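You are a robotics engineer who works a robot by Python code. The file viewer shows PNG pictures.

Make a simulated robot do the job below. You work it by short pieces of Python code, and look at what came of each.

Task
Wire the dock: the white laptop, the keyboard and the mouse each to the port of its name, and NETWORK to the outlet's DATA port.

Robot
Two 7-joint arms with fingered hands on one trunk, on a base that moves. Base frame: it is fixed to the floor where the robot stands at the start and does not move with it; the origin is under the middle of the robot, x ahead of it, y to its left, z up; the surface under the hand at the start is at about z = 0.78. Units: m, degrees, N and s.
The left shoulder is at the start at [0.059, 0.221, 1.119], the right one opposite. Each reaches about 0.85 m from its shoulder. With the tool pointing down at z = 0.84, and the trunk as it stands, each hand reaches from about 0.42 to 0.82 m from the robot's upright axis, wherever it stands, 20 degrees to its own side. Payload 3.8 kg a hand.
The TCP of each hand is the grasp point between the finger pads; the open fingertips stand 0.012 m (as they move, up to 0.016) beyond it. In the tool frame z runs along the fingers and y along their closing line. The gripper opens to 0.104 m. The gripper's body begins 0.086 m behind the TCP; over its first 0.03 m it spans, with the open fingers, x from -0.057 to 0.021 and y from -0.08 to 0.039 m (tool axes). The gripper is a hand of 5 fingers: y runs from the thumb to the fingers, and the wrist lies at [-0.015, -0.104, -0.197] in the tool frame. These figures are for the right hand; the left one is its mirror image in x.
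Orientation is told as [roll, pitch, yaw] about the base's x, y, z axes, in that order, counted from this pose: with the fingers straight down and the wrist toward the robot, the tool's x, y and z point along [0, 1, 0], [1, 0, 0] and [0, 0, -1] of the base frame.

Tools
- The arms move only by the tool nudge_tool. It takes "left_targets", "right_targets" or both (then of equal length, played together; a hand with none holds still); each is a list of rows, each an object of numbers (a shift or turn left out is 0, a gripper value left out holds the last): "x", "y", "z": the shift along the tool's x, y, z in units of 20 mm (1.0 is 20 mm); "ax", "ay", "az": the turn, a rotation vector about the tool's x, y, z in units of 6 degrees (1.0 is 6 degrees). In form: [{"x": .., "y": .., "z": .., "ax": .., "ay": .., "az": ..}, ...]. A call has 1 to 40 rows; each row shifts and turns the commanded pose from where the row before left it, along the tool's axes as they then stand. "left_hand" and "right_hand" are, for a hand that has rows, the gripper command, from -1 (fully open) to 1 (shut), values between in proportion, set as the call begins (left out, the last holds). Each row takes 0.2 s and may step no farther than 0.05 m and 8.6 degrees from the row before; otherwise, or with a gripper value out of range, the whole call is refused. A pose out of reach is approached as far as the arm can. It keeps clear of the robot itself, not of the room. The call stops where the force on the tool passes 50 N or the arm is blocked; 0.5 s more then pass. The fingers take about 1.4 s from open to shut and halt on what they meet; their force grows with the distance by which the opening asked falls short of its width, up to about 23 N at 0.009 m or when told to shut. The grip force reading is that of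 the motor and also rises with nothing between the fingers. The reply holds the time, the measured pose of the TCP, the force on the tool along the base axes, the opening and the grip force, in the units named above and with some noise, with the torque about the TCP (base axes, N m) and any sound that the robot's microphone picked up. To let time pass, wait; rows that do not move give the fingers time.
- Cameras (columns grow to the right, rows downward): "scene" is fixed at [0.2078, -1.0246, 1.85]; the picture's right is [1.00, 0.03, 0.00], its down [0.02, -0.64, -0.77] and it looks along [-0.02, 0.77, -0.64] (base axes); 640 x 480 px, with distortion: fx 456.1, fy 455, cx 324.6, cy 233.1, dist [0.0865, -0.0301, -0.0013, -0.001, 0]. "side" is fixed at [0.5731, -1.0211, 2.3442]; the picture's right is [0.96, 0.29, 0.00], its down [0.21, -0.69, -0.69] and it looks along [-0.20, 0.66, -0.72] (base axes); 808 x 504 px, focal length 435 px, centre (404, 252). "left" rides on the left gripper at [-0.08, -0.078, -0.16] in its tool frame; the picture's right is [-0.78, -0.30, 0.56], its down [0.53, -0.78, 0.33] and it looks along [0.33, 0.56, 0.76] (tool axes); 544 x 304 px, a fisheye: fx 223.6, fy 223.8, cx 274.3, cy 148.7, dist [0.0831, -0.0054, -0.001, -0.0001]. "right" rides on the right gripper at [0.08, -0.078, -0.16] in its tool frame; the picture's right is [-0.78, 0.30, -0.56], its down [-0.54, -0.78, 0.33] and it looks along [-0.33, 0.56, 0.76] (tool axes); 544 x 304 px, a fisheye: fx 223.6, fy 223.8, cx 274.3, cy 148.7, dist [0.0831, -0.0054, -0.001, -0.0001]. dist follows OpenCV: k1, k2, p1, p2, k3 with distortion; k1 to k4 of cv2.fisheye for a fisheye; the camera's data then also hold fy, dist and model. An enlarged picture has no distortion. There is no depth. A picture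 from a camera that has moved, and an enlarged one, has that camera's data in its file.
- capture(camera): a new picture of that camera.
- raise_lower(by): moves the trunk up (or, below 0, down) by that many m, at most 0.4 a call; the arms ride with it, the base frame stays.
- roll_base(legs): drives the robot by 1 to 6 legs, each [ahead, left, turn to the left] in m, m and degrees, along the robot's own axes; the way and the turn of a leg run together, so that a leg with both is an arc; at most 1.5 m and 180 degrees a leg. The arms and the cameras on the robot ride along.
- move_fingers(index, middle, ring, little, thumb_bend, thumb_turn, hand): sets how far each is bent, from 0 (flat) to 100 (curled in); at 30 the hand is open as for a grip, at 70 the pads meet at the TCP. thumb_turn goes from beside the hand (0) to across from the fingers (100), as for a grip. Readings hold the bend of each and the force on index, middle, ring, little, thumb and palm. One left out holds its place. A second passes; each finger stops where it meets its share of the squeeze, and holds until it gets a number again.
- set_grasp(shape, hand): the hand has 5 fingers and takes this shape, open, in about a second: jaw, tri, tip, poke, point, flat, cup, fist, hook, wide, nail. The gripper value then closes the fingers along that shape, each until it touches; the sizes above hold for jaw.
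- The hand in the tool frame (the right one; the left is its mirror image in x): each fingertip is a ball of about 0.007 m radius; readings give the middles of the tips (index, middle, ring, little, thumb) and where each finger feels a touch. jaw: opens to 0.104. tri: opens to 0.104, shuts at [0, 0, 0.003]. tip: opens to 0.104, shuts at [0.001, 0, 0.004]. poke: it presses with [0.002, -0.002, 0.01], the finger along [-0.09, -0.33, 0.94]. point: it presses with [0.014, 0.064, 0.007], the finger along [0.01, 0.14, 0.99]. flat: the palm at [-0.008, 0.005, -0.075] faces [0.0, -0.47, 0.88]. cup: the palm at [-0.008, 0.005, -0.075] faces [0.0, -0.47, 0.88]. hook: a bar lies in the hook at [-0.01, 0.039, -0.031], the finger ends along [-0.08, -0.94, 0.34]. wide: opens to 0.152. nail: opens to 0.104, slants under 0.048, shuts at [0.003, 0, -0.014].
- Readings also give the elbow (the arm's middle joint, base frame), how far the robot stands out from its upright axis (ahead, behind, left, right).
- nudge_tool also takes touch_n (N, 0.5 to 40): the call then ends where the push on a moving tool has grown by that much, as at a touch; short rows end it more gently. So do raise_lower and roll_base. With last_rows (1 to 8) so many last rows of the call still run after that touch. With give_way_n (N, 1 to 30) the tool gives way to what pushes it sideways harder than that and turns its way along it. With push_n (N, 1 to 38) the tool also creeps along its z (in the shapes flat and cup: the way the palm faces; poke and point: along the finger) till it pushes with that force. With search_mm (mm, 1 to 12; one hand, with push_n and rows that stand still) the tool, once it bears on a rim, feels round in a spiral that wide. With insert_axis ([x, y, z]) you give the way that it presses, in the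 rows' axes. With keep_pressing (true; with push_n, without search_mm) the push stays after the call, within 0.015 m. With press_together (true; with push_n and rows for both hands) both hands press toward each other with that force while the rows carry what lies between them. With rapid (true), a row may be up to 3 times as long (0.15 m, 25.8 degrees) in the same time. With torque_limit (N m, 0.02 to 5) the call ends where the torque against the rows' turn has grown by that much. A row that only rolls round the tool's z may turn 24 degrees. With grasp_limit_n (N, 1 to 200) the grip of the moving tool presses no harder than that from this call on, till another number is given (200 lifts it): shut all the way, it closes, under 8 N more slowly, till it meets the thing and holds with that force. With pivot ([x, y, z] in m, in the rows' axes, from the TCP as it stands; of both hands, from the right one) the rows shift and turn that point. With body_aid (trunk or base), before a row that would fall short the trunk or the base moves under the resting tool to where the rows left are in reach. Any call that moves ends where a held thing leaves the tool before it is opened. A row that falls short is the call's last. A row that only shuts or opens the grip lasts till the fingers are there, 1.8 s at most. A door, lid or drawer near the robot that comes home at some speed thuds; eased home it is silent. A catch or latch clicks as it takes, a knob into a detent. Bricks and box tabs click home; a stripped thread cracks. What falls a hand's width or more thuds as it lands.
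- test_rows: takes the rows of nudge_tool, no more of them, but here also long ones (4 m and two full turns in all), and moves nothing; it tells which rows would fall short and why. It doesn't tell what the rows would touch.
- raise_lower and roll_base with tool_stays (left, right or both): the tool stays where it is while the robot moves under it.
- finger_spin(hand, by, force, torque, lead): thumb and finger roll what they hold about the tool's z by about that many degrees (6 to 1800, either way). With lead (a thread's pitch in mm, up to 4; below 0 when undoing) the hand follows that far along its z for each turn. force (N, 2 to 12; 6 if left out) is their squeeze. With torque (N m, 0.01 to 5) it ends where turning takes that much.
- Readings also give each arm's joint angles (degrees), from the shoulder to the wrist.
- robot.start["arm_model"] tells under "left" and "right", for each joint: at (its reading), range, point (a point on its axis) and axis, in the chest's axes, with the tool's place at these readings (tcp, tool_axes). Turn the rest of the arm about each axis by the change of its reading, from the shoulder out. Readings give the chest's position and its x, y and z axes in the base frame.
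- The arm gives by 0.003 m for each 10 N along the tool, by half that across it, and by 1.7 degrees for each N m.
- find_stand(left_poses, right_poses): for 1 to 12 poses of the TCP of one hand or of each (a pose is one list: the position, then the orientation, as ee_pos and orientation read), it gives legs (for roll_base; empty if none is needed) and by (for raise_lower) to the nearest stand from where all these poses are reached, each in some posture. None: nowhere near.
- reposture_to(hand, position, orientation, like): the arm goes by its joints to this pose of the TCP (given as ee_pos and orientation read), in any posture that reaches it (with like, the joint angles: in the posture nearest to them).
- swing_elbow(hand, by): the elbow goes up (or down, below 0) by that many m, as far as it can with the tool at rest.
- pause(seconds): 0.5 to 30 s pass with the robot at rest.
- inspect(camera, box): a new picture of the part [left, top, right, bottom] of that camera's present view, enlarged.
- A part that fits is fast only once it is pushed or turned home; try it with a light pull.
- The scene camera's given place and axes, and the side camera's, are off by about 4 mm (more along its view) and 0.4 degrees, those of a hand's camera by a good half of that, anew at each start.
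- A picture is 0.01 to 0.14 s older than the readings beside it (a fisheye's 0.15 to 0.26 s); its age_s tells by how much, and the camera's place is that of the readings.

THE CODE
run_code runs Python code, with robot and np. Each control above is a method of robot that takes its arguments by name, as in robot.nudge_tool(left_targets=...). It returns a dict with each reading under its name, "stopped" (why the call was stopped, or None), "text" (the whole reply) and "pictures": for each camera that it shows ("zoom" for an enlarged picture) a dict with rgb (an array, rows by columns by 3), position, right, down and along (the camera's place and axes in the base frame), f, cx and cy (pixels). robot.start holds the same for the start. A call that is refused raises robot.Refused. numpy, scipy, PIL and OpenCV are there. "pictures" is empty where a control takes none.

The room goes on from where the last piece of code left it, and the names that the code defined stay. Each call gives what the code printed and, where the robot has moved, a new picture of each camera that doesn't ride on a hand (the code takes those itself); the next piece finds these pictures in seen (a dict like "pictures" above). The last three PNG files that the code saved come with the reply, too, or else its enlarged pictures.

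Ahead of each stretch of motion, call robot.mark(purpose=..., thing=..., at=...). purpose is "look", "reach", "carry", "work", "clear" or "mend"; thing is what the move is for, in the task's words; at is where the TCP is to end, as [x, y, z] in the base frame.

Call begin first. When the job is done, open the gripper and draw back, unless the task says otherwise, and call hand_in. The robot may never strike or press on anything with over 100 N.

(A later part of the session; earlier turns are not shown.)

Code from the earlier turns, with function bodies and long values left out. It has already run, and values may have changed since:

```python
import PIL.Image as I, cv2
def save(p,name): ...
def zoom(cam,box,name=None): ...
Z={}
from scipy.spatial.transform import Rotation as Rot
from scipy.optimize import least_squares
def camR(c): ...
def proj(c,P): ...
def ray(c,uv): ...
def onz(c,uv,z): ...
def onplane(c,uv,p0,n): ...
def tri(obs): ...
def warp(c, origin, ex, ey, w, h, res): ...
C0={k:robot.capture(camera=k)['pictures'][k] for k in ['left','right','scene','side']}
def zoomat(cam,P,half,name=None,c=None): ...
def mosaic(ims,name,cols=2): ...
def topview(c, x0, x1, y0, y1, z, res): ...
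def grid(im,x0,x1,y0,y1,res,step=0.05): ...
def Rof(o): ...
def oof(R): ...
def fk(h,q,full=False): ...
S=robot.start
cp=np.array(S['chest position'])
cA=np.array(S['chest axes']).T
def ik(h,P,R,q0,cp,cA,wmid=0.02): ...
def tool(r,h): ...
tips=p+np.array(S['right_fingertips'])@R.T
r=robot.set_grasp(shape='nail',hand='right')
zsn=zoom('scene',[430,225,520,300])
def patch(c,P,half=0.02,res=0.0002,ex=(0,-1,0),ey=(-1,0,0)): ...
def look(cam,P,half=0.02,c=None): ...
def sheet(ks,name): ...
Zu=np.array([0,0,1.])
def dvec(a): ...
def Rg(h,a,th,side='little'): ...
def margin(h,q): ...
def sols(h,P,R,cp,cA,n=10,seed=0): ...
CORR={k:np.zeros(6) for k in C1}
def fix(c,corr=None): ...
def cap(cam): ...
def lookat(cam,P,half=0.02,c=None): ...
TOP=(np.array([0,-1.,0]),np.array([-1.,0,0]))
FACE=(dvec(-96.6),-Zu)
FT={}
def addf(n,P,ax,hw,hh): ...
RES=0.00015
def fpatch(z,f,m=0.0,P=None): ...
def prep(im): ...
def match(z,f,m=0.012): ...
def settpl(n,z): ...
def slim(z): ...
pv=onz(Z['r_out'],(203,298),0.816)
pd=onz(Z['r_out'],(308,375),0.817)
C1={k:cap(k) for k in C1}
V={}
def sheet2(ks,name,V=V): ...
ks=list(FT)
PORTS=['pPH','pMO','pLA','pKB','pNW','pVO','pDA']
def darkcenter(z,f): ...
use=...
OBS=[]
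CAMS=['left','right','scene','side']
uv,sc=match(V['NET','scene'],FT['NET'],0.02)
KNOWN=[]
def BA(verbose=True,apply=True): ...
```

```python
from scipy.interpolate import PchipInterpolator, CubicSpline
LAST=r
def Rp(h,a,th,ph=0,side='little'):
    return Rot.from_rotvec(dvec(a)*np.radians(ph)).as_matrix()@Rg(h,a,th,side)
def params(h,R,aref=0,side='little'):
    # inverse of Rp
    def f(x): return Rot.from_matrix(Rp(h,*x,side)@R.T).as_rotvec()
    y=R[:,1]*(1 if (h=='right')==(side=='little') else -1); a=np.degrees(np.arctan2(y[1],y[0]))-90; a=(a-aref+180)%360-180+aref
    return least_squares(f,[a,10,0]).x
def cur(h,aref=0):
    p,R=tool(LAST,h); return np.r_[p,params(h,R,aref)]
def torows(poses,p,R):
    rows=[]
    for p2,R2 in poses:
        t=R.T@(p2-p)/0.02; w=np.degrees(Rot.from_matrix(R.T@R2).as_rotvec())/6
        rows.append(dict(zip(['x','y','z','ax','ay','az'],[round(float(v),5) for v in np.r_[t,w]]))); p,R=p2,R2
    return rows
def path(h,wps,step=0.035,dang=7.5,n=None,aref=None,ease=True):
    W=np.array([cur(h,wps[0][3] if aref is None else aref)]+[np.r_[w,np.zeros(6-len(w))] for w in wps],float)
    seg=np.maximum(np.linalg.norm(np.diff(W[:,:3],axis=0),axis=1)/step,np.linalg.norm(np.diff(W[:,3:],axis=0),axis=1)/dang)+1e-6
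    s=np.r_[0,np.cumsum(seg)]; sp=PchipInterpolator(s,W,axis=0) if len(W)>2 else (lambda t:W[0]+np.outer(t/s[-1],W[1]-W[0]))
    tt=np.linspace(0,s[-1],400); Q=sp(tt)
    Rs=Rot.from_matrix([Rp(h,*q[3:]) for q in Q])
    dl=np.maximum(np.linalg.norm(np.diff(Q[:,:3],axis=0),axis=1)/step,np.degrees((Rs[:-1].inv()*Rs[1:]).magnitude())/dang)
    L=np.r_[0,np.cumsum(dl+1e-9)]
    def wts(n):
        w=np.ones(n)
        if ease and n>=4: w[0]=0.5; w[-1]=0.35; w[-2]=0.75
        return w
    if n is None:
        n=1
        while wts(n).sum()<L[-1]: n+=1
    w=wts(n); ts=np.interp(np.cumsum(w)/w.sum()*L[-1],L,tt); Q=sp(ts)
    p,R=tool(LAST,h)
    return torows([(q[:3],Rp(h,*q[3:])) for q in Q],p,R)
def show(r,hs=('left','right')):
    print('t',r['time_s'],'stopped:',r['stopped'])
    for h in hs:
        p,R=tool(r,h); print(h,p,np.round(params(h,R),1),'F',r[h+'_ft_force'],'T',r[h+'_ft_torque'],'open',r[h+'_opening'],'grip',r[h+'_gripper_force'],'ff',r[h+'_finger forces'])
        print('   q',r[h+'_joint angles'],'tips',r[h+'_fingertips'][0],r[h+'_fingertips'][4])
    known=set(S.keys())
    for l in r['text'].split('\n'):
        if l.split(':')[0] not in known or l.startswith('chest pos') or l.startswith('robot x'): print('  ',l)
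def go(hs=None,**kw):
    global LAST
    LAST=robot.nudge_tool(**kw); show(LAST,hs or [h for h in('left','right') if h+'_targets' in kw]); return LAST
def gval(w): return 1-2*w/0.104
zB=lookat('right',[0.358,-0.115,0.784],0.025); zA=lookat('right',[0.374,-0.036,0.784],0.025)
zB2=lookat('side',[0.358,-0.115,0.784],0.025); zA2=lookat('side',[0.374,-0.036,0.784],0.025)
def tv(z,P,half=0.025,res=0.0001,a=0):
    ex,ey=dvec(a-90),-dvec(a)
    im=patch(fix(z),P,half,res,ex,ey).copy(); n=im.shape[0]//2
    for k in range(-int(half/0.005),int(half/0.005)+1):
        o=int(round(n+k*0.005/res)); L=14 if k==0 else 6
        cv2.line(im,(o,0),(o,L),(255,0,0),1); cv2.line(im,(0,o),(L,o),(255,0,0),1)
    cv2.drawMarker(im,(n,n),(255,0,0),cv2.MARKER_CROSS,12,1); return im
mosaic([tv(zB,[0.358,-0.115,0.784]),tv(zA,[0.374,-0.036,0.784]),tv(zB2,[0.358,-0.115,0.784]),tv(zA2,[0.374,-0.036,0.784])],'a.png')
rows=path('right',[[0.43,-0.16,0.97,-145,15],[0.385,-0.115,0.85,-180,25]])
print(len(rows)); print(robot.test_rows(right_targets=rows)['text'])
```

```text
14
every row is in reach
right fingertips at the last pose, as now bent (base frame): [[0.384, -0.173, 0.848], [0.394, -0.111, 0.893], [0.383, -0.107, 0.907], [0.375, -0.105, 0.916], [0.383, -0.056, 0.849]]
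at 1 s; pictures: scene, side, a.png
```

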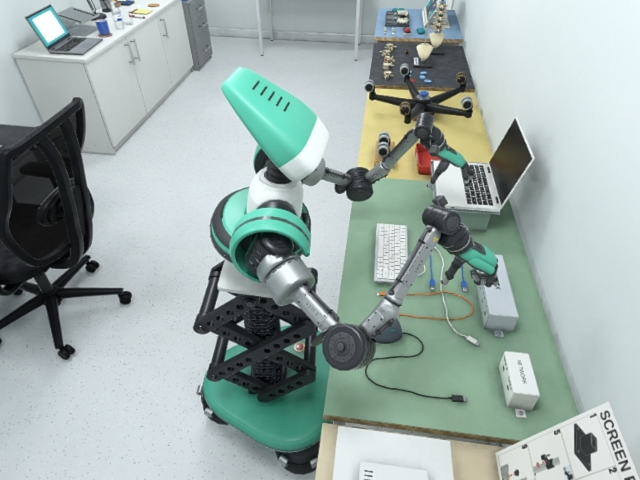

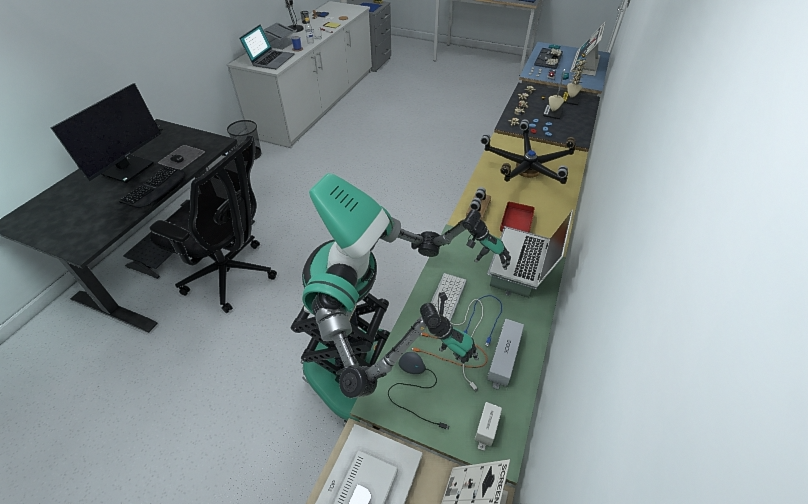

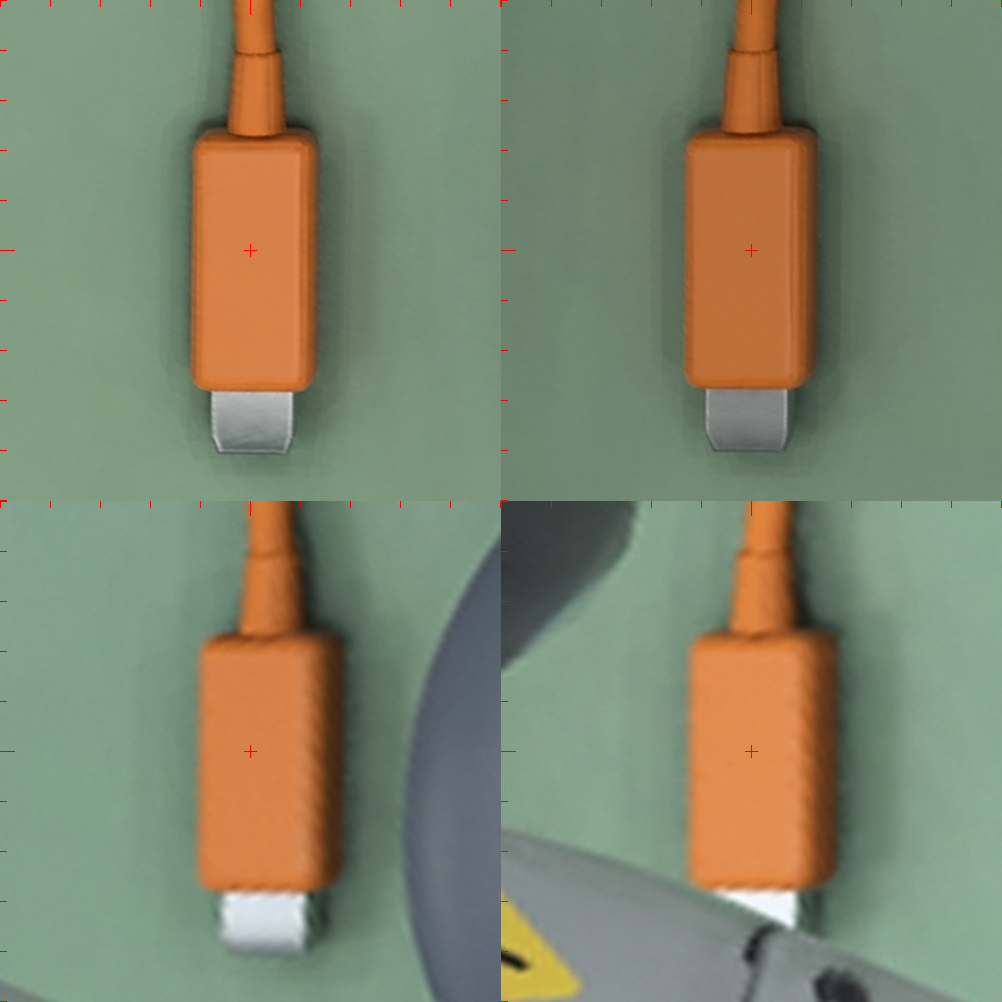

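```python
robot.mark(purpose='reach',thing='laptop cable plug (dock end)',at=[0.358,-0.115,0.782])
rows=path('right',[[0.42,-0.16,0.95,-145,15],[0.368,-0.115,0.83,-180,25]])
go(right_targets=rows,right_hand=gval(0.0235))
c=cap('right'); save(c,'a.png')
z=lookat('right',[0.36,-0.115,0.81],0.05,c); save(z,'b.png')
z=lookat('scene',[0.37,-0.115,0.85],0.09); save(z,'c.png')
```

```text
t 4.2 stopped: None
right [ 0.3669 -0.1137  0.831 ] [179.9  25.1   0.2] F [-0.5, 0.2, -0.5] T [-0.01, 0.02, -0.01] open 0.0242 grip 0.0 ff [0.0, 0.1, 0.0, 0.1, 0.1, 0.0]
   q [115.9, 15.7, -124.8, 99.7, 112.8, -100.9, 155.4] tips [0.0026, 0.019, -0.0142] [0.003, -0.0196, -0.015]
   right joints allow a turn about the tool's z of: [40.0, -320.0]
   robot x, y, heading: [0.003, 0.0008, -0.1]
   chest position: [0.0211, 0.0001, 1.1262]
at 4 s; pictures: scene, side, a.png, b.png, c.png
```

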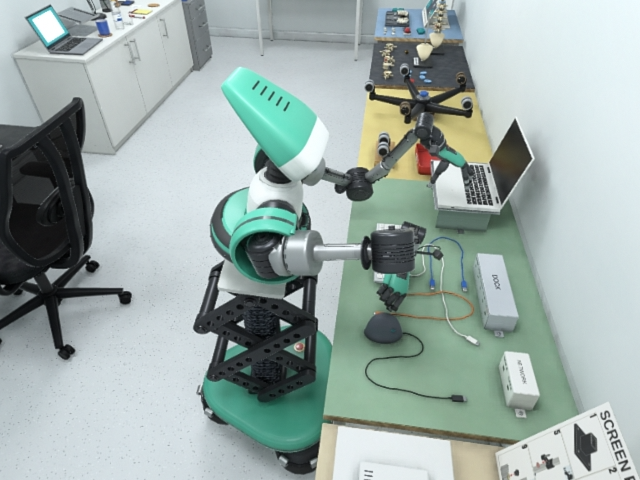

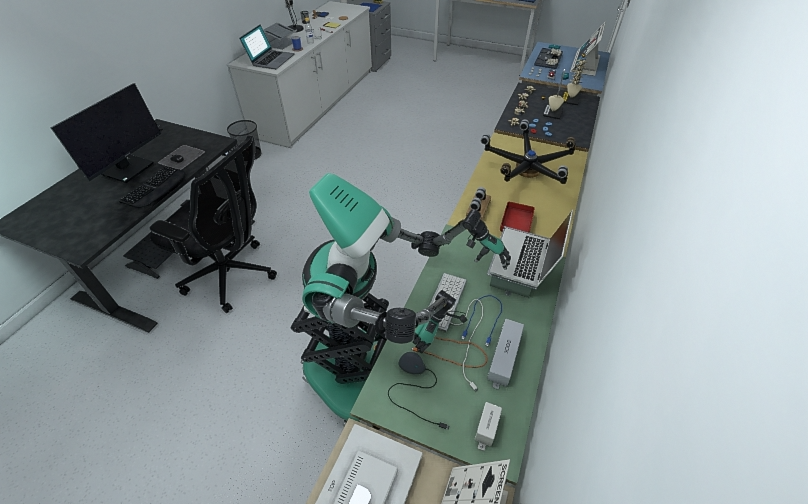

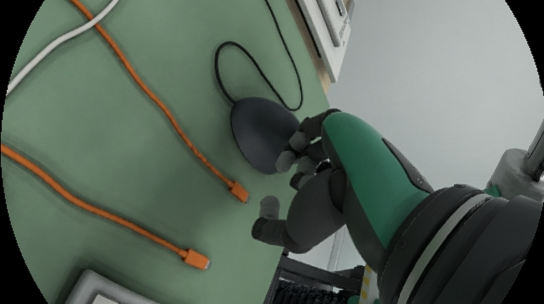

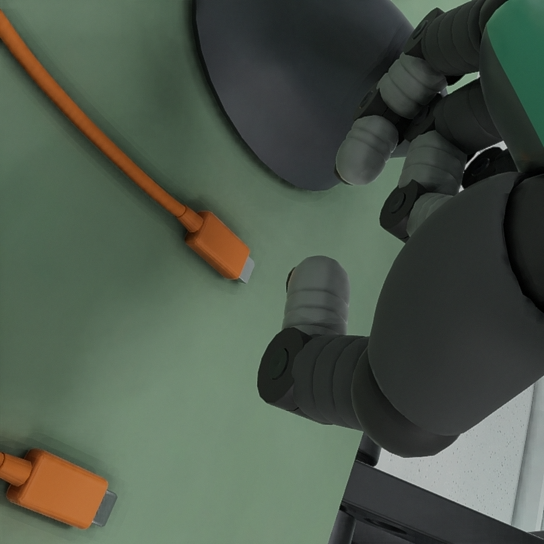

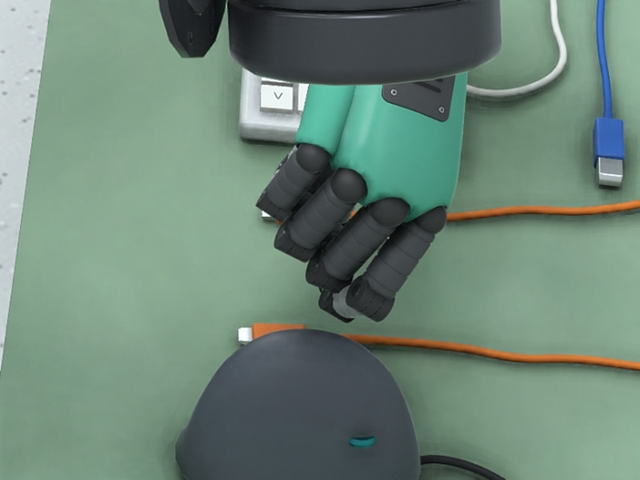

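```python
p,R=tool(LAST,'right'); H1=(p,R)
kn=p+R@np.array([-0.02,0.015,-0.035])
zs=[lookat(c,kn,0.04) for c in ('scene','side','right','left')]
KV=zs
def tipsann(z,r,h):
    p,R=tool(r,h); tips=p+np.array(r[h+'_fingertips'])@R.T; im=z['rgb'].copy(); zf=fix(z)
    for t in tips:
        v=t-zf['position']; d=np.linalg.norm(v); v/=d; e1=np.cross(v,Zu); e1/=np.linalg.norm(e1); e2=np.cross(v,e1)
        an=np.linspace(0,2*np.pi,40); uv=proj(zf,t+0.007*(np.outer(np.cos(an),e1)+np.outer(np.sin(an),e2)))
        cv2.polylines(im,[np.round(uv*8).astype(np.int32)],False,(255,0,0),1,cv2.LINE_AA,3)
    return im
def bright(im,g=0.6): return (255*(im/255.)**g).astype(np.uint8)
mosaic([bright(tipsann(z,LAST,'right')) for z in zs],'a.png')
print([z['rgb'].shape for z in zs])
tips=p+np.array(LAST['right_fingertips'])@R.T
zt=[lookat('right',tips[0],0.012),lookat('right',tips[4],0.012)]
mosaic([bright(tipsann(z,LAST,'right')) for z in zt],'b.png')
zB3=lookat('right',[0.358,-0.115,0.784],0.025); zA3=lookat('right',[0.374,-0.036,0.784],0.025)
mosaic([tv(zB3,[0.358,-0.115,0.784]),tv(zA3,[0.374,-0.036,0.784])],'c.png')
```

```text
Traceback (most recent call last):
  File "code18", line 14, in <module>
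    mosaic([bright(tipsann(z,LAST,'right')) for z in zs],'a.png')
                   ~~~~~~~^^^^^^^^^^^^^^^^
  File "code18", line 7, in tipsann
    p,R=tool(r,h); tips=p+np.array(r[h+'_fingertips'])@R.T; im=z['rgb'].copy(); zf=fix(z)
                                                               ~^^^^^^^
TypeError: 'NoneType' object is not subscriptable
at 4 s; pictures: 219_zoom.png, 221_zoom.png, 223_zoom.png
```

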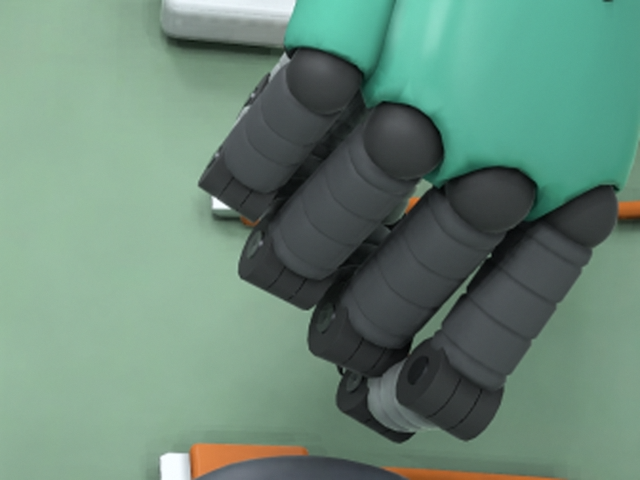

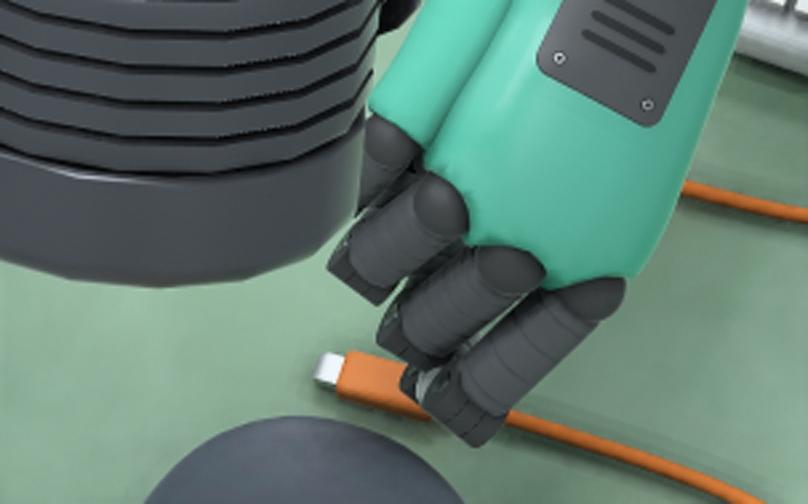

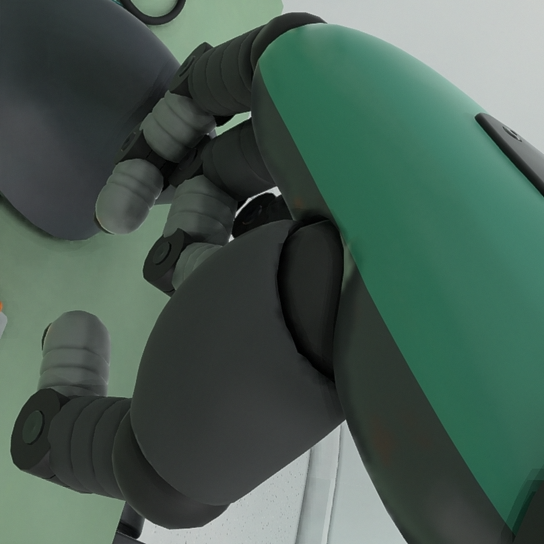

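```python
zs=[z for z in zs if z is not None]
mosaic([bright(tipsann(z,LAST,'right')) for z in zs],'a.png')
tips=p+np.array(LAST['right_fingertips'])@R.T
zt=[lookat('right',tips[0],0.012),lookat('right',tips[4],0.012)]
mosaic([bright(tipsann(z,LAST,'right')) for z in zt],'b.png')
zB3=lookat('right',[0.358,-0.115,0.784],0.025); zA3=lookat('right',[0.374,-0.036,0.784],0.025)
mosaic([tv(zB3,[0.358,-0.115,0.784]),tv(zA3,[0.374,-0.036,0.784])],'c.png')
def totool(c,p,R):
    d=dict(fix(c)); d['position']=R.T@(d['position']-p)
    for k in('right','down','along'): d[k]=R.T@d[k]
    return d
for n,a,b in (('ring PIP cap',(256,250),(349,243)),('mid PIP cap',(325,316),(393,322)),('idx PIP cap',(418,370),(438,382))):
    print(n,tri([(totool(zs[0],p,R),a),(totool(zs[1],p,R),b)]))
zsn['cam']='scene'; p0,R0_=tool(r,'right')
print('little PIP cap',tri([(totool(zs[0],p,R),(213,165)),(totool(zsn,p0,R0_),(405,381))]))
print('little DIP cap',tri([(totool(zs[0],p,R),(257,95)),(totool(zsn,p0,R0_),(339,371))]))
```

```text
ring PIP cap (array([-0.0331,  0.0194, -0.0296]), array([0.2, 0.2]))
mid PIP cap (array([-0.0174,  0.0327, -0.03  ]), array([1.1, 1.1]))
idx PIP cap (array([-0.0044,  0.0491, -0.0407]), array([0.2, 0.2]))
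little PIP cap (array([-0.0521,  0.0172, -0.0453]), array([0.3, 0.3]))
little DIP cap (array([-0.0439, -0.0044, -0.0457]), array([3.5, 3.5]))
at 4 s; pictures: a.png, b.png, c.png
```

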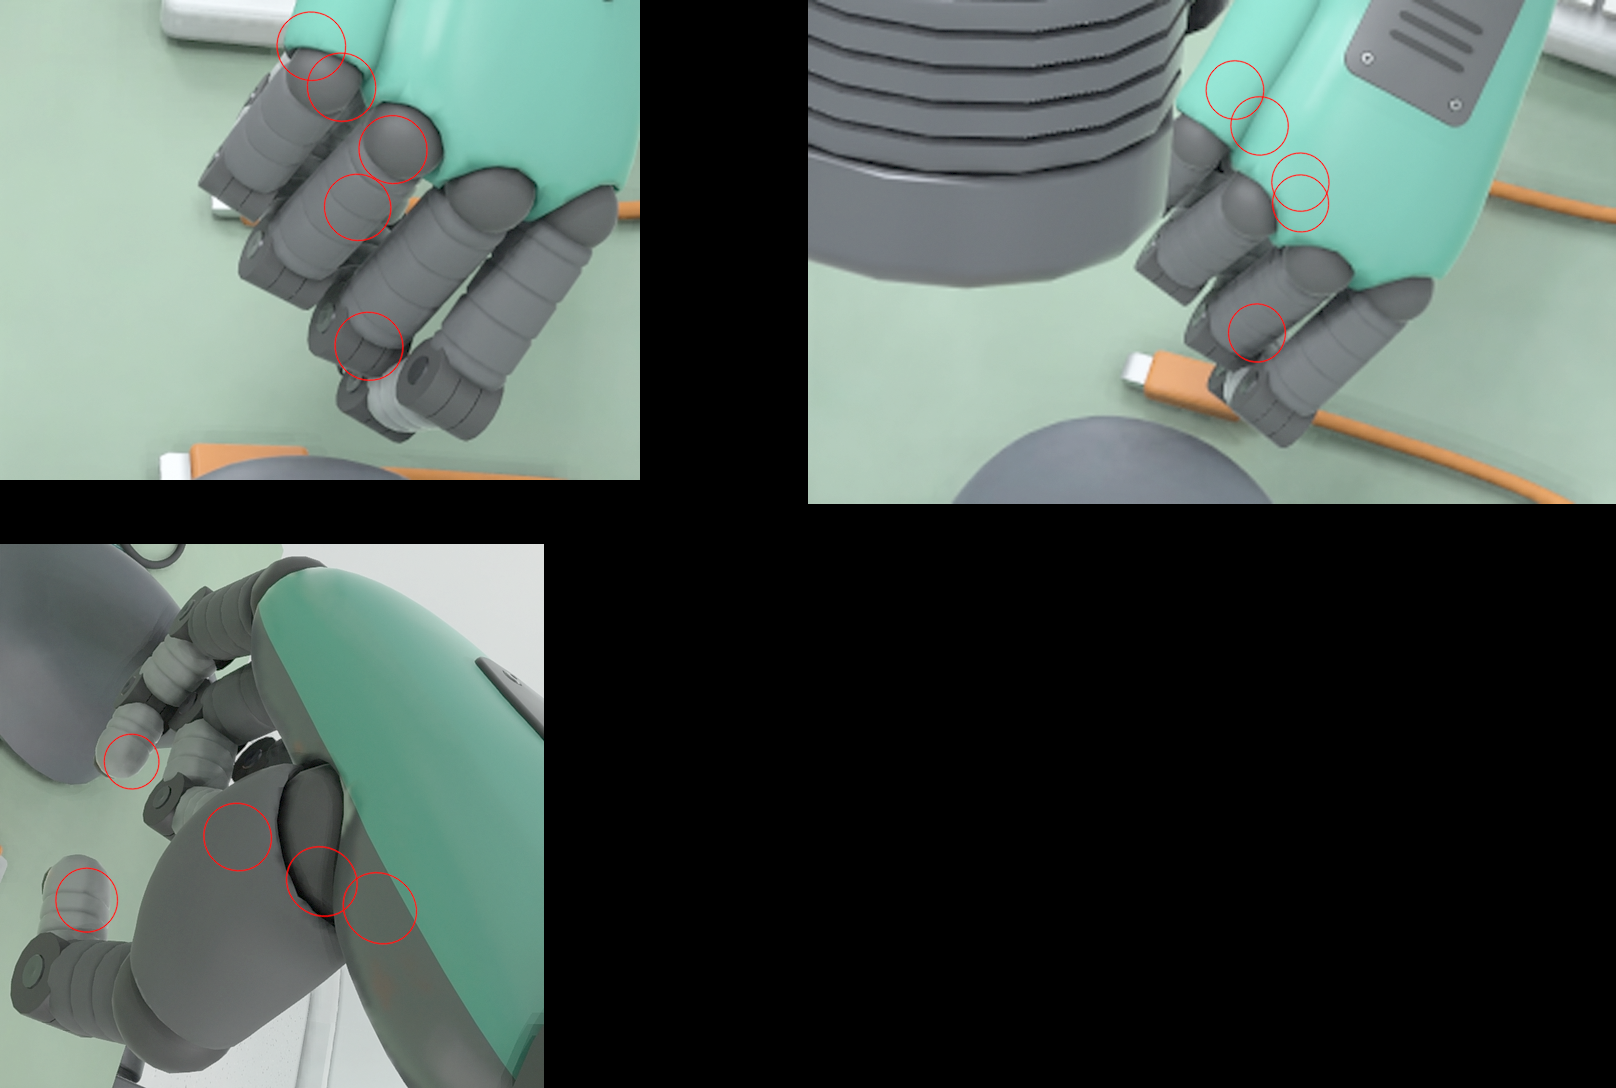

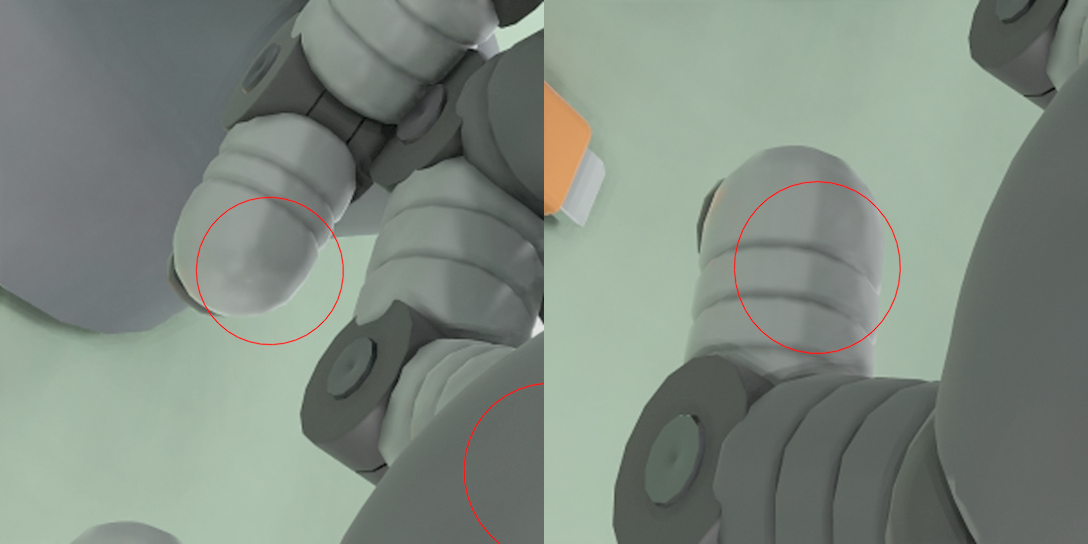

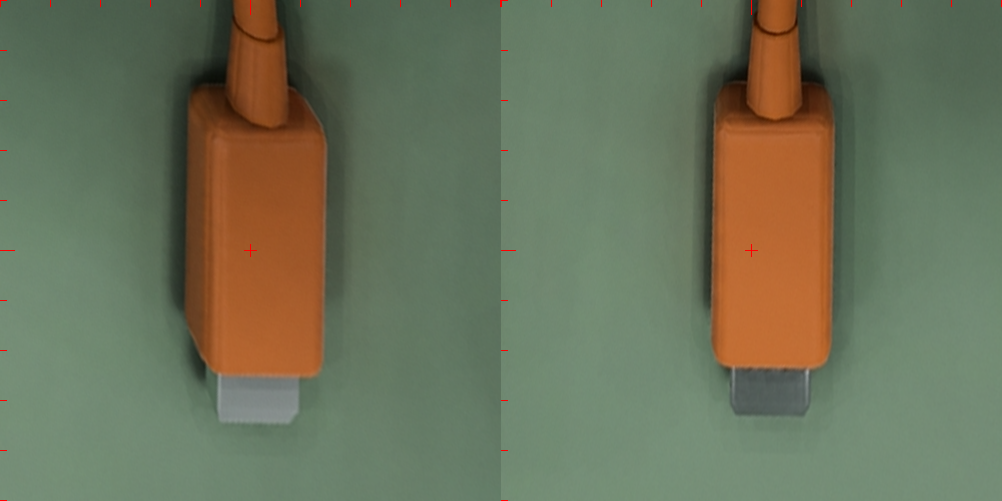

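```python
def tvpt(z,P,ij,half=0.025,res=0.0001,a=0):
    # pixel of a tv() patch -> pixel in the zoom picture
    n=int(round(half/res)); Q=np.array(P)+(ij[0]-n)*res*dvec(a-90)-(ij[1]-n)*res*dvec(a); return proj(fix(z),Q)[0]
PB=[0.358,-0.115,0.784]; PA=[0.374,-0.036,0.784]
new=[('oB1',zB,PB,(211,436),'v0'),('oB2',zB,PB,(292,437),'v0'),('oB1',zB3,PB,(219,412),'v1'),('oB2',zB3,PB,(299,412),'v1'),('oB1',zB2,PB,(222,436),'v0'),('oB2',zB2,PB,(304,437),'v0'),
('oA1',zA,PA,(206,435),'v0'),('oA2',zA,PA,(286,435),'v0'),('oA1',zA3,PA,(230,404),'v1'),('oA2',zA3,PA,(309,404),'v1')]
for n,z,P,ij,tag in new:
    if n not in FT: addf(n,np.array(P)+[-0.018,0,-0.001],TOP,0.002,0.002)
    OBS.append((n,slim(z),tvpt(z,P,ij),1,tag))
KNOWN+= [(tips[0],slim(zt[0]),(246,246),0.001),(tips[4],slim(zt[1]),(789-544,236),0.001)]
# features that the right camera sees from here, and the fixed cameras now that the arm is away
C2={k:cap(k) for k in CAMS}
def observe(names,cam,tag,m=0.006,thr=0.8,c=None):
    c=c or cap(cam); out=[]
    for n in names:
        f=FT[n]; z=lookat(cam,f['P'],max(f['hw'],f['hh'])+m,c)
        if z is None: continue
        uv,sc=match(z,f,m); out.append((n,round(sc,2))); V[n,cam,tag]=z
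        if sc>thr: OBS.append((n,slim(z),uv,sc,tag))
    print(cam,out)
observe(['kb','kb4'],'right','v1')
observe(['DOCK','pPH','pMO','pLA','pKB','pNW','pVO','pDA','lVO','lDA'],'scene','v1',m=0.012)
BA(2)
```

```text
right []
scene [('DOCK', 1.0), ('pPH', 0.97), ('pMO', 0.96), ('pLA', 0.97), ('pKB', 0.97), ('pNW', 0.96), ('pVO', 0.97), ('pDA', 0.97), ('lVO', 0.86), ('lDA', 0.84)]
cost 12.4 n 68
left [ 0.02  0.16 -0.28] [ 2.5 -0.4  0.4] sd [0.15 0.14 0.12] [1.2 1.3 1.2]
right [-0.08  0.25  0.  ] [ 2.3  1.3 -5.3] sd [0.16 0.14 0.11] [0.8 0.6 1.2]
scene [ 0.13 -0.19  0.  ] [-0.7  1.  -3.4] sd [0.11 0.12 0.17] [3.1 2.9 2.9]
side [ 0.16 -0.13 -0.11] [ 0.2  0.6 -2.1] sd [0.11 0.11 0.16] [3.3 3.4 3.5]
DOCK [ 0.7044 -0.0409  0.849 ] [0.9 0.8 1.5]
NET [ 0.6855 -0.3498  0.8489] [0.9 0.8 1.6]
dtabR [ 0.691  -0.1804  0.7828] [0.9 0.8 1.7]
kb [0.4296 0.0403 0.7989] [1.  0.8 1.7]
kb2 [0.4496 0.19   0.799 ] [1.2 1.3 1.7]
kb3 [0.445  0.2638 0.7991] [1.3 1.5 1.8]
kb4 [0.3846 0.0304 0.7986] [1.1 0.8 1.5]
lDA [ 0.6506 -0.3726  0.8363] [1.  0.8 1.6]
lKB [ 0.66   -0.084   0.8362] [0.9 0.7 1.5]
lLA [ 0.6651 -0.0344  0.8352] [0.9 0.8 1.5]
lMO [0.6703 0.0164 0.8354] [0.9 0.9 1.5]
lNW [ 0.6549 -0.1338  0.8354] [0.9 0.6 1.5]
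lPH [0.6754 0.0664 0.8343] [1.  1.  1.5]
lVO [ 0.6562 -0.3167  0.8358] [0.9 0.7 1.5]
ltab [0.6794 0.2785 0.7826] [1.4 1.5 1.8]
oA1 [ 0.353  -0.0323  0.7815] [1.4 0.7 1.6]
oA2 [ 0.3531 -0.0404  0.7816] [1.3 0.7 1.6]
oB1 [ 0.3369 -0.1122  0.7824] [1.1 0.5 1.3]
oB2 [ 0.3368 -0.1204  0.7824] [1.1 0.5 1.2]
otabL [ 0.6925 -0.2771  0.7829] [1.1 0.9 1.7]
pDA [ 0.6501 -0.3727  0.8167] [1.  0.8 1.6]
pKB [ 0.6596 -0.084   0.8167] [0.9 0.7 1.5]
pLA [ 0.6647 -0.0343  0.8167] [0.9 0.8 1.5]
pMO [0.6698 0.0154 0.8167] [0.9 0.9 1.5]
pNW [ 0.6545 -0.1338  0.8168] [0.9 0.6 1.5]
pPH [0.6749 0.0652 0.8167] [1.  1.  1.5]
pVO [ 0.6559 -0.3169  0.8167] [0.9 0.7 1.6]
bad [] known [0.6 0.8]
at 4 s; pictures: 246_zoom.png, 247_zoom.png, 248_zoom.png
```

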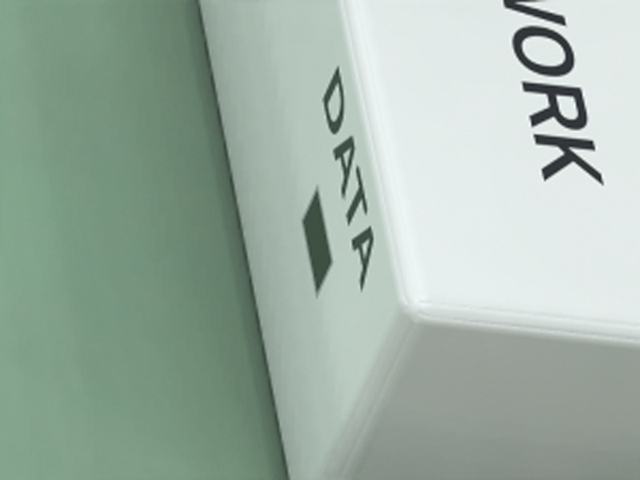

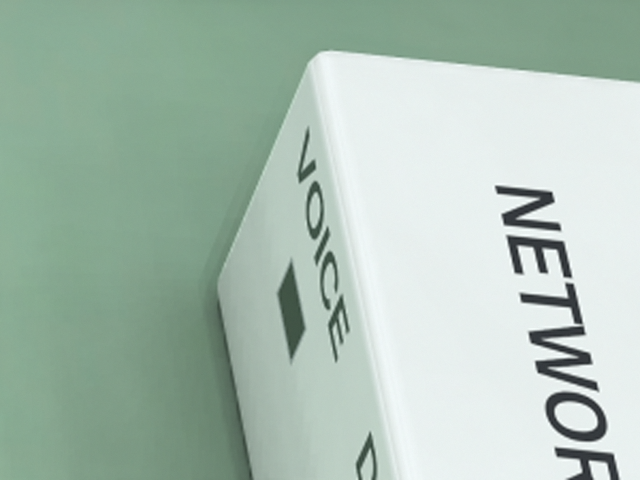

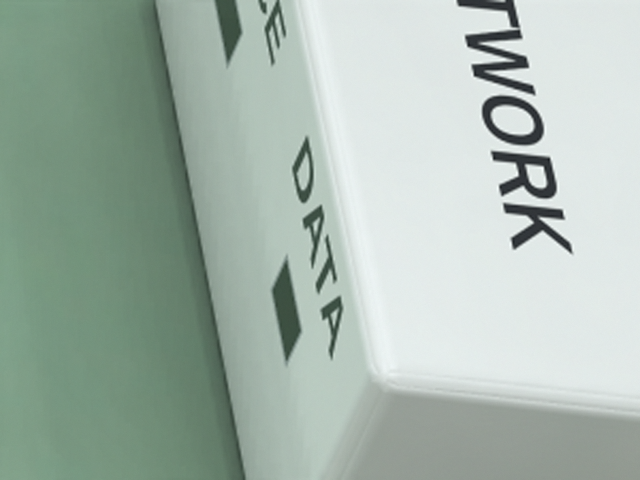

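```python
ZT=0.7778
p,R=tool(LAST,'right')
Tt=totool(zt[1],p,R); Ti=totool(zt[0],p,R); Tk=totool(KV[2],p,R)
for n,c,uv,xt in (('thumb IP',Tt,(128,459),0.013),('idx DIP',Ti,(262,65),0.0115),('mid PIP',Ti,(422,113),-0.0015),('mid DIP',Ti,(351,368),-0.0015)):
    print(n,onplane(c,uv,[xt,0,0],np.array([1.,0,0])))
C0['right']['cam']='right'; C0['left']['cam']='left'; Z['r_or']['cam']='right'
zm1=lookat('right',[0.365,-0.18,0.80],0.07); zm2=lookat('scene',[0.365,-0.18,0.80],0.07); zm3=lookat('side',[0.365,-0.18,0.80],0.07)
def mask(z,thr):
    im=z['rgb'].astype(float); g=im[...,1]-(im[...,0]+im[...,2])/2
    return ((g<4)&(im.sum(2)<thr)).astype(np.uint8)
views=[Z['r_or'],zm1,zm2,zm3]; ms=[cv2.morphologyEx(mask(z,420),cv2.MORPH_CLOSE,np.ones((21,21),np.uint8)) for z in views]
mosaic([np.where(m[...,None]>0,z['rgb']//2+np.array([100,0,0],np.uint8),z['rgb']) for z,m in zip(views,ms)],'a.png')
xs=np.arange(0.30,0.43,0.002); ys=np.arange(-0.24,-0.13,0.001); zz=np.arange(ZT+0.002,0.86,0.002)
G=np.stack(np.meshgrid(xs,ys,zz,indexing='ij'),-1).reshape(-1,3); ok=np.ones(len(G),bool)
for z,m in zip(views,ms):
    uv=np.round(proj(fix(z),G)).astype(int); H,W=m.shape; ins=(uv[:,0]>=0)&(uv[:,0]<W)&(uv[:,1]>=0)&(uv[:,1]<H)
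    v=np.ones(len(G),bool); v[ins]=m[uv[ins,1],uv[ins,0]]>0; ok&=v
O=ok.reshape(len(xs),len(ys),len(zz))
for k in range(0,len(zz),3):
    print(round(zz[k]-ZT,3),[ (round(ys[np.nonzero(O[i,:,k])[0].max()],3) if O[i,:,k].any() else None) for i in (15,20,25,30,35,40,45)].__repr__().replace('np.float64',''))
print(xs[[15,20,25,30,35,40,45]])
zk=lookat('right',[0.39,0.0,0.785],0.04); zk2=lookat('scene',[0.35,0.01,0.785],0.03)
mosaic([tv(zk,[0.39,0.0,ZT],0.05,0.0002),tv(Z['r_or'],[0.39,0.0,ZT],0.05,0.0002),tv(zk2,[0.39,0.0,ZT],0.05,0.0002),tv(C0['left'],[0.39,0.0,ZT+0.013],0.05,0.0002)],'b.png')
```

```text
thumb IP [ 0.013  -0.0434 -0.0263]
idx DIP [ 0.0115  0.0328 -0.0213]
mid PIP [-0.0015  0.032  -0.0303]
mid DIP [-0.0015  0.0036 -0.0308]
0.002 [(-0.158), (-0.156), (-0.154), (-0.155), (-0.156), (-0.158), (-0.162)]
0.008 [(-0.159), (-0.156), (-0.155), (-0.155), (-0.156), (-0.158), (-0.162)]
0.014 [(-0.16), (-0.157), (-0.155), (-0.154), (-0.156), (-0.158), (-0.162)]
0.02 [(-0.161), (-0.158), (-0.156), (-0.155), (-0.156), (-0.158), (-0.161)]
0.026 [(-0.189), (-0.158), (-0.156), (-0.155), (-0.156), (-0.158), (-0.163)]
0.032 [(-0.188), (-0.18), (-0.156), (-0.155), (-0.156), (-0.158), (-0.165)]
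0.038 [(-0.164), (-0.18), (-0.172), (-0.156), (-0.157), (-0.159), (-0.168)]
0.044 [(-0.173), (-0.16), (-0.171), (-0.158), (-0.157), (-0.162), (-0.17)]
0.05 [(-0.177), (-0.166), (-0.168), (-0.163), (-0.158), (-0.165), (-0.173)]
0.056 [(-0.177), (-0.169), (-0.16), (-0.162), (-0.159), (-0.168), (-0.176)]
0.062 [(-0.174), (-0.169), (-0.164), (-0.161), (-0.177), (-0.17), (-0.178)]
0.068 [(-0.178), (-0.171), (-0.167), (-0.167), (-0.176), (-0.174), (-0.181)]
0.074 [(-0.182), (-0.175), (-0.171), (-0.172), (-0.157), (-0.177), (-0.16)]
0.08 [None, (-0.179), (-0.175), (-0.177), (-0.157), (-0.161), (-0.16)]
[0.33 0.34 0.35 0.36 0.37 0.38 0.39]
at 4 s; pictures: a.png, b.png
```

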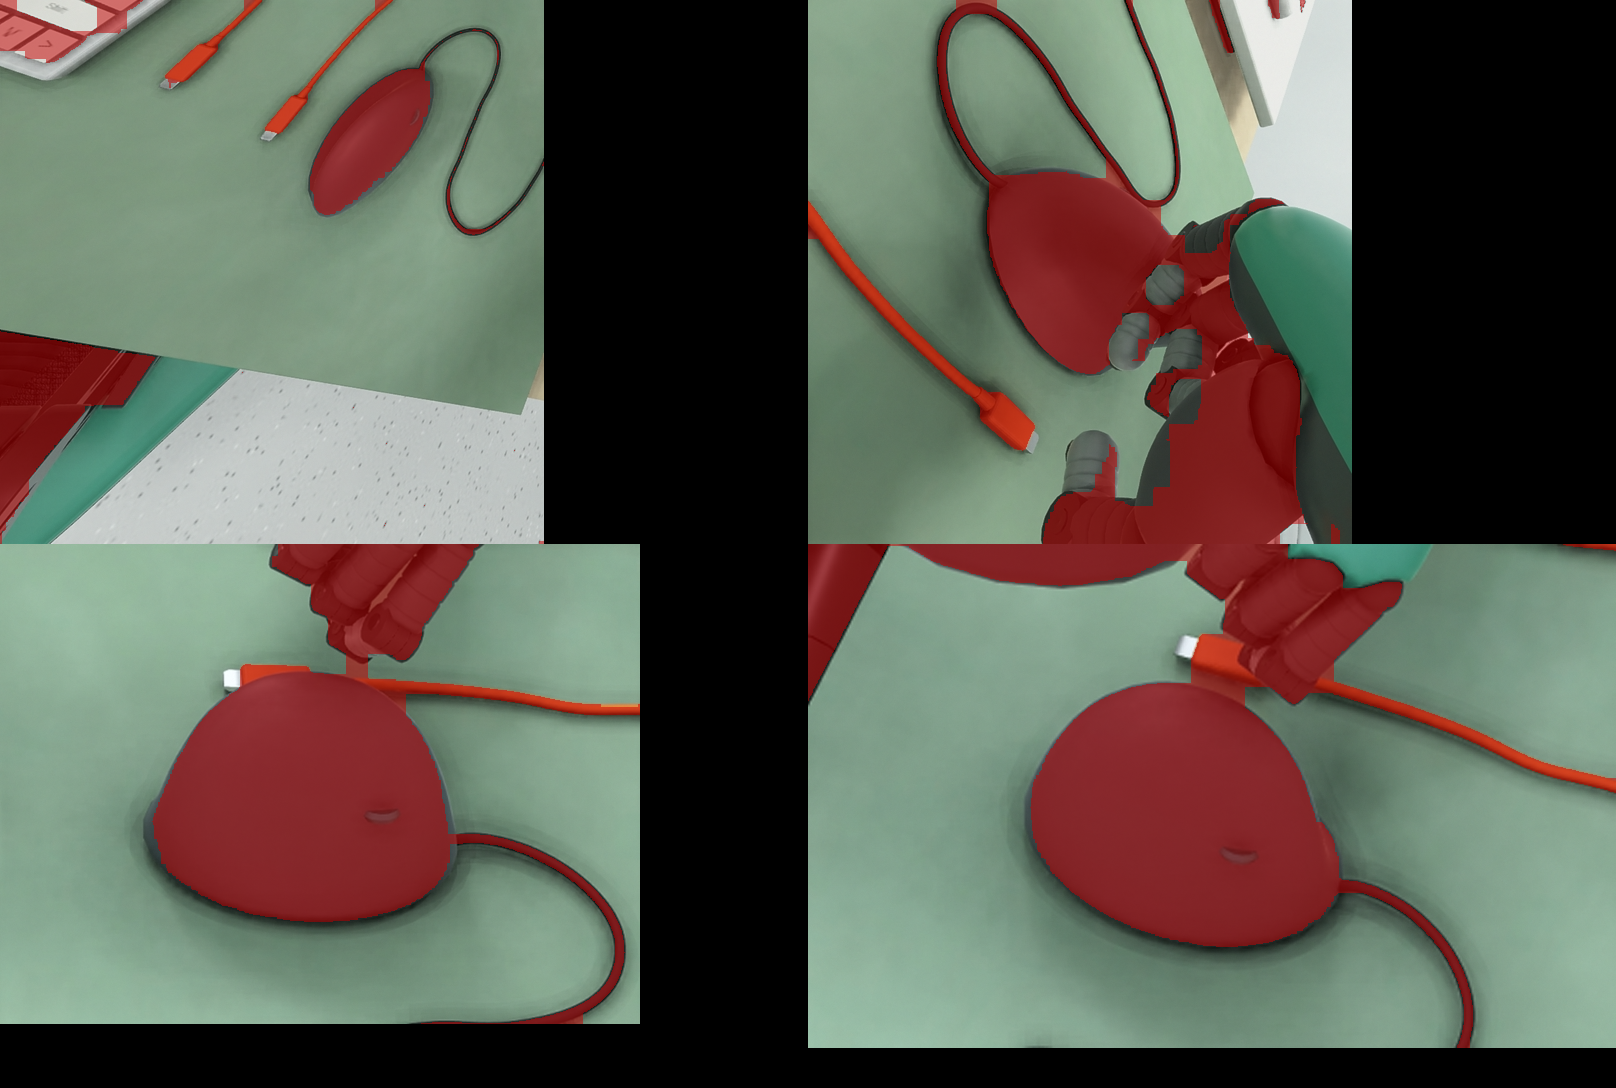

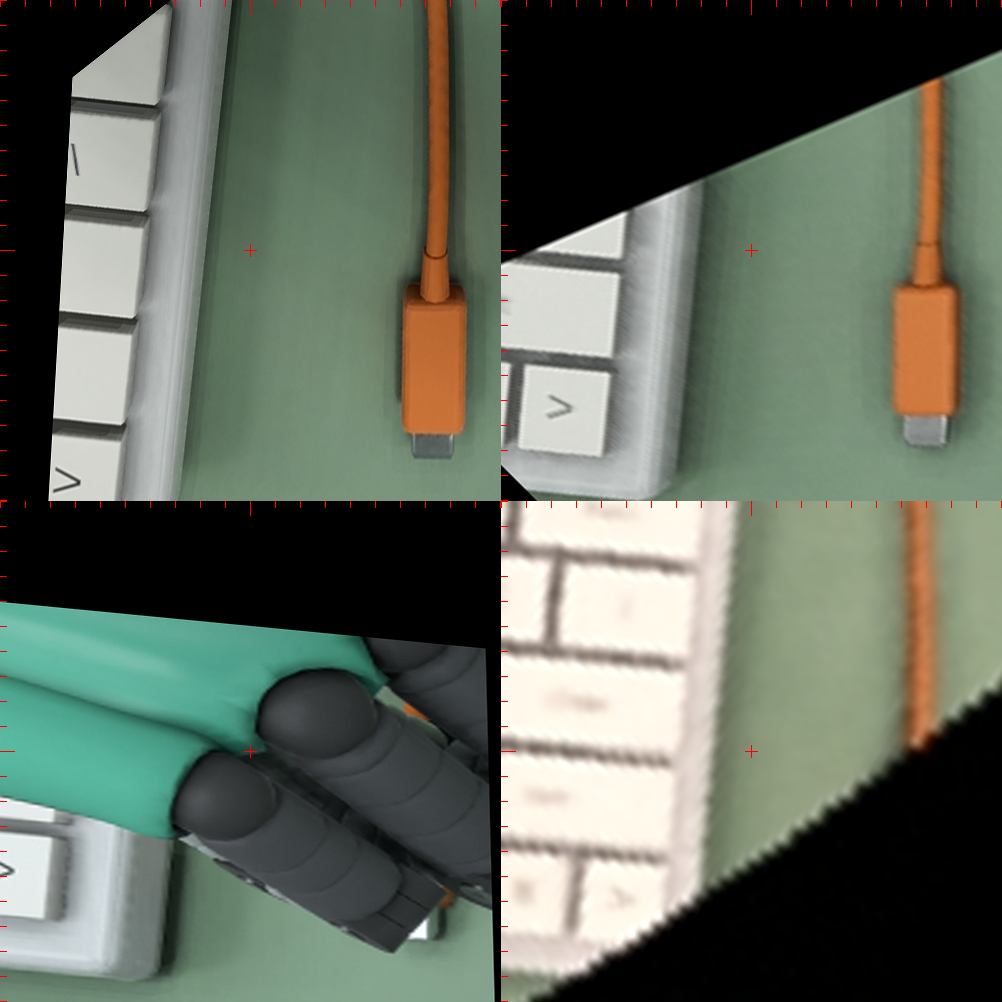

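```python
z1=zoom('scene',[445,200,468,218]); z1['cam']='scene'
P0=onz(fix(z1),(320,240),0.885); print(P0)
z2=lookat('left',[0.62,0.30,0.885],0.04); z3=lookat('side',[0.62,0.30,0.885],0.04)
z4=zoom('scene',[428,185,512,235]); z4['cam']='scene'
mosaic([z1,z2,z3,z4],'a.png'); LZ=[z1,z2,z3,z4]
z5=zoom('scene',[180,250,380,480],'b.png'); z5['cam']='scene'
z6=zoom('side',[270,240,420,440],'c.png'); z6['cam']='side'
for th in (0,10):
  for k,P,a in (('A',[0.374,-0.038,0.771],180),('Aup',[0.39,-0.03,0.88],175),('lap',[0.62,0.28,0.875],84)):
    R=Rg('left',a,th); ss=sols('left',P,R,cp,cA,4)
    print(k,th)
    for q in ss: print('    ',np.round(q),round(margin('left',q)),np.round(cp+cA@fk('left',q,True)[2][3],2))
```

```text
[0.6431 0.2825 0.885 ]
A 0
Aup 0
     [ 120.   -5. -114.   93.  -73.  102.   -5.] 13 [0.34 0.17 1.21]
lap 0
     [ 43.  26.  -8.  94.  28. -86.   4.] 29 [0.23 0.34 0.91]
     [  78.   59.  -70.   94. -119.   60. -149.] 23 [0.23 0.46 1.06]
     [ 54. -20.  34.  94. 163.  90. 142.] 1 [0.27 0.14 0.93]
A 10
     [ 100.   -9. -116.   79.  -78.  102.   -8.] 13 [0.35 0.15 1.11]
Aup 10
     [ 118.   -6. -114.   86.  -68.  105.  -15.] 10 [0.34 0.16 1.2 ]
lap 10
     [ 46.  32. -19.  96.  25. -85.   9.] 30 [0.23 0.37 0.93]
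     [ 76.  56. -67.  96.  49. -67.  33.] 48 [0.24 0.45 1.05]
     [ 48. -17.  23.  96. 160.  87. 145.] 4 [0.25 0.15 0.91]
at 4 s; pictures: a.png, b.png, c.png
```

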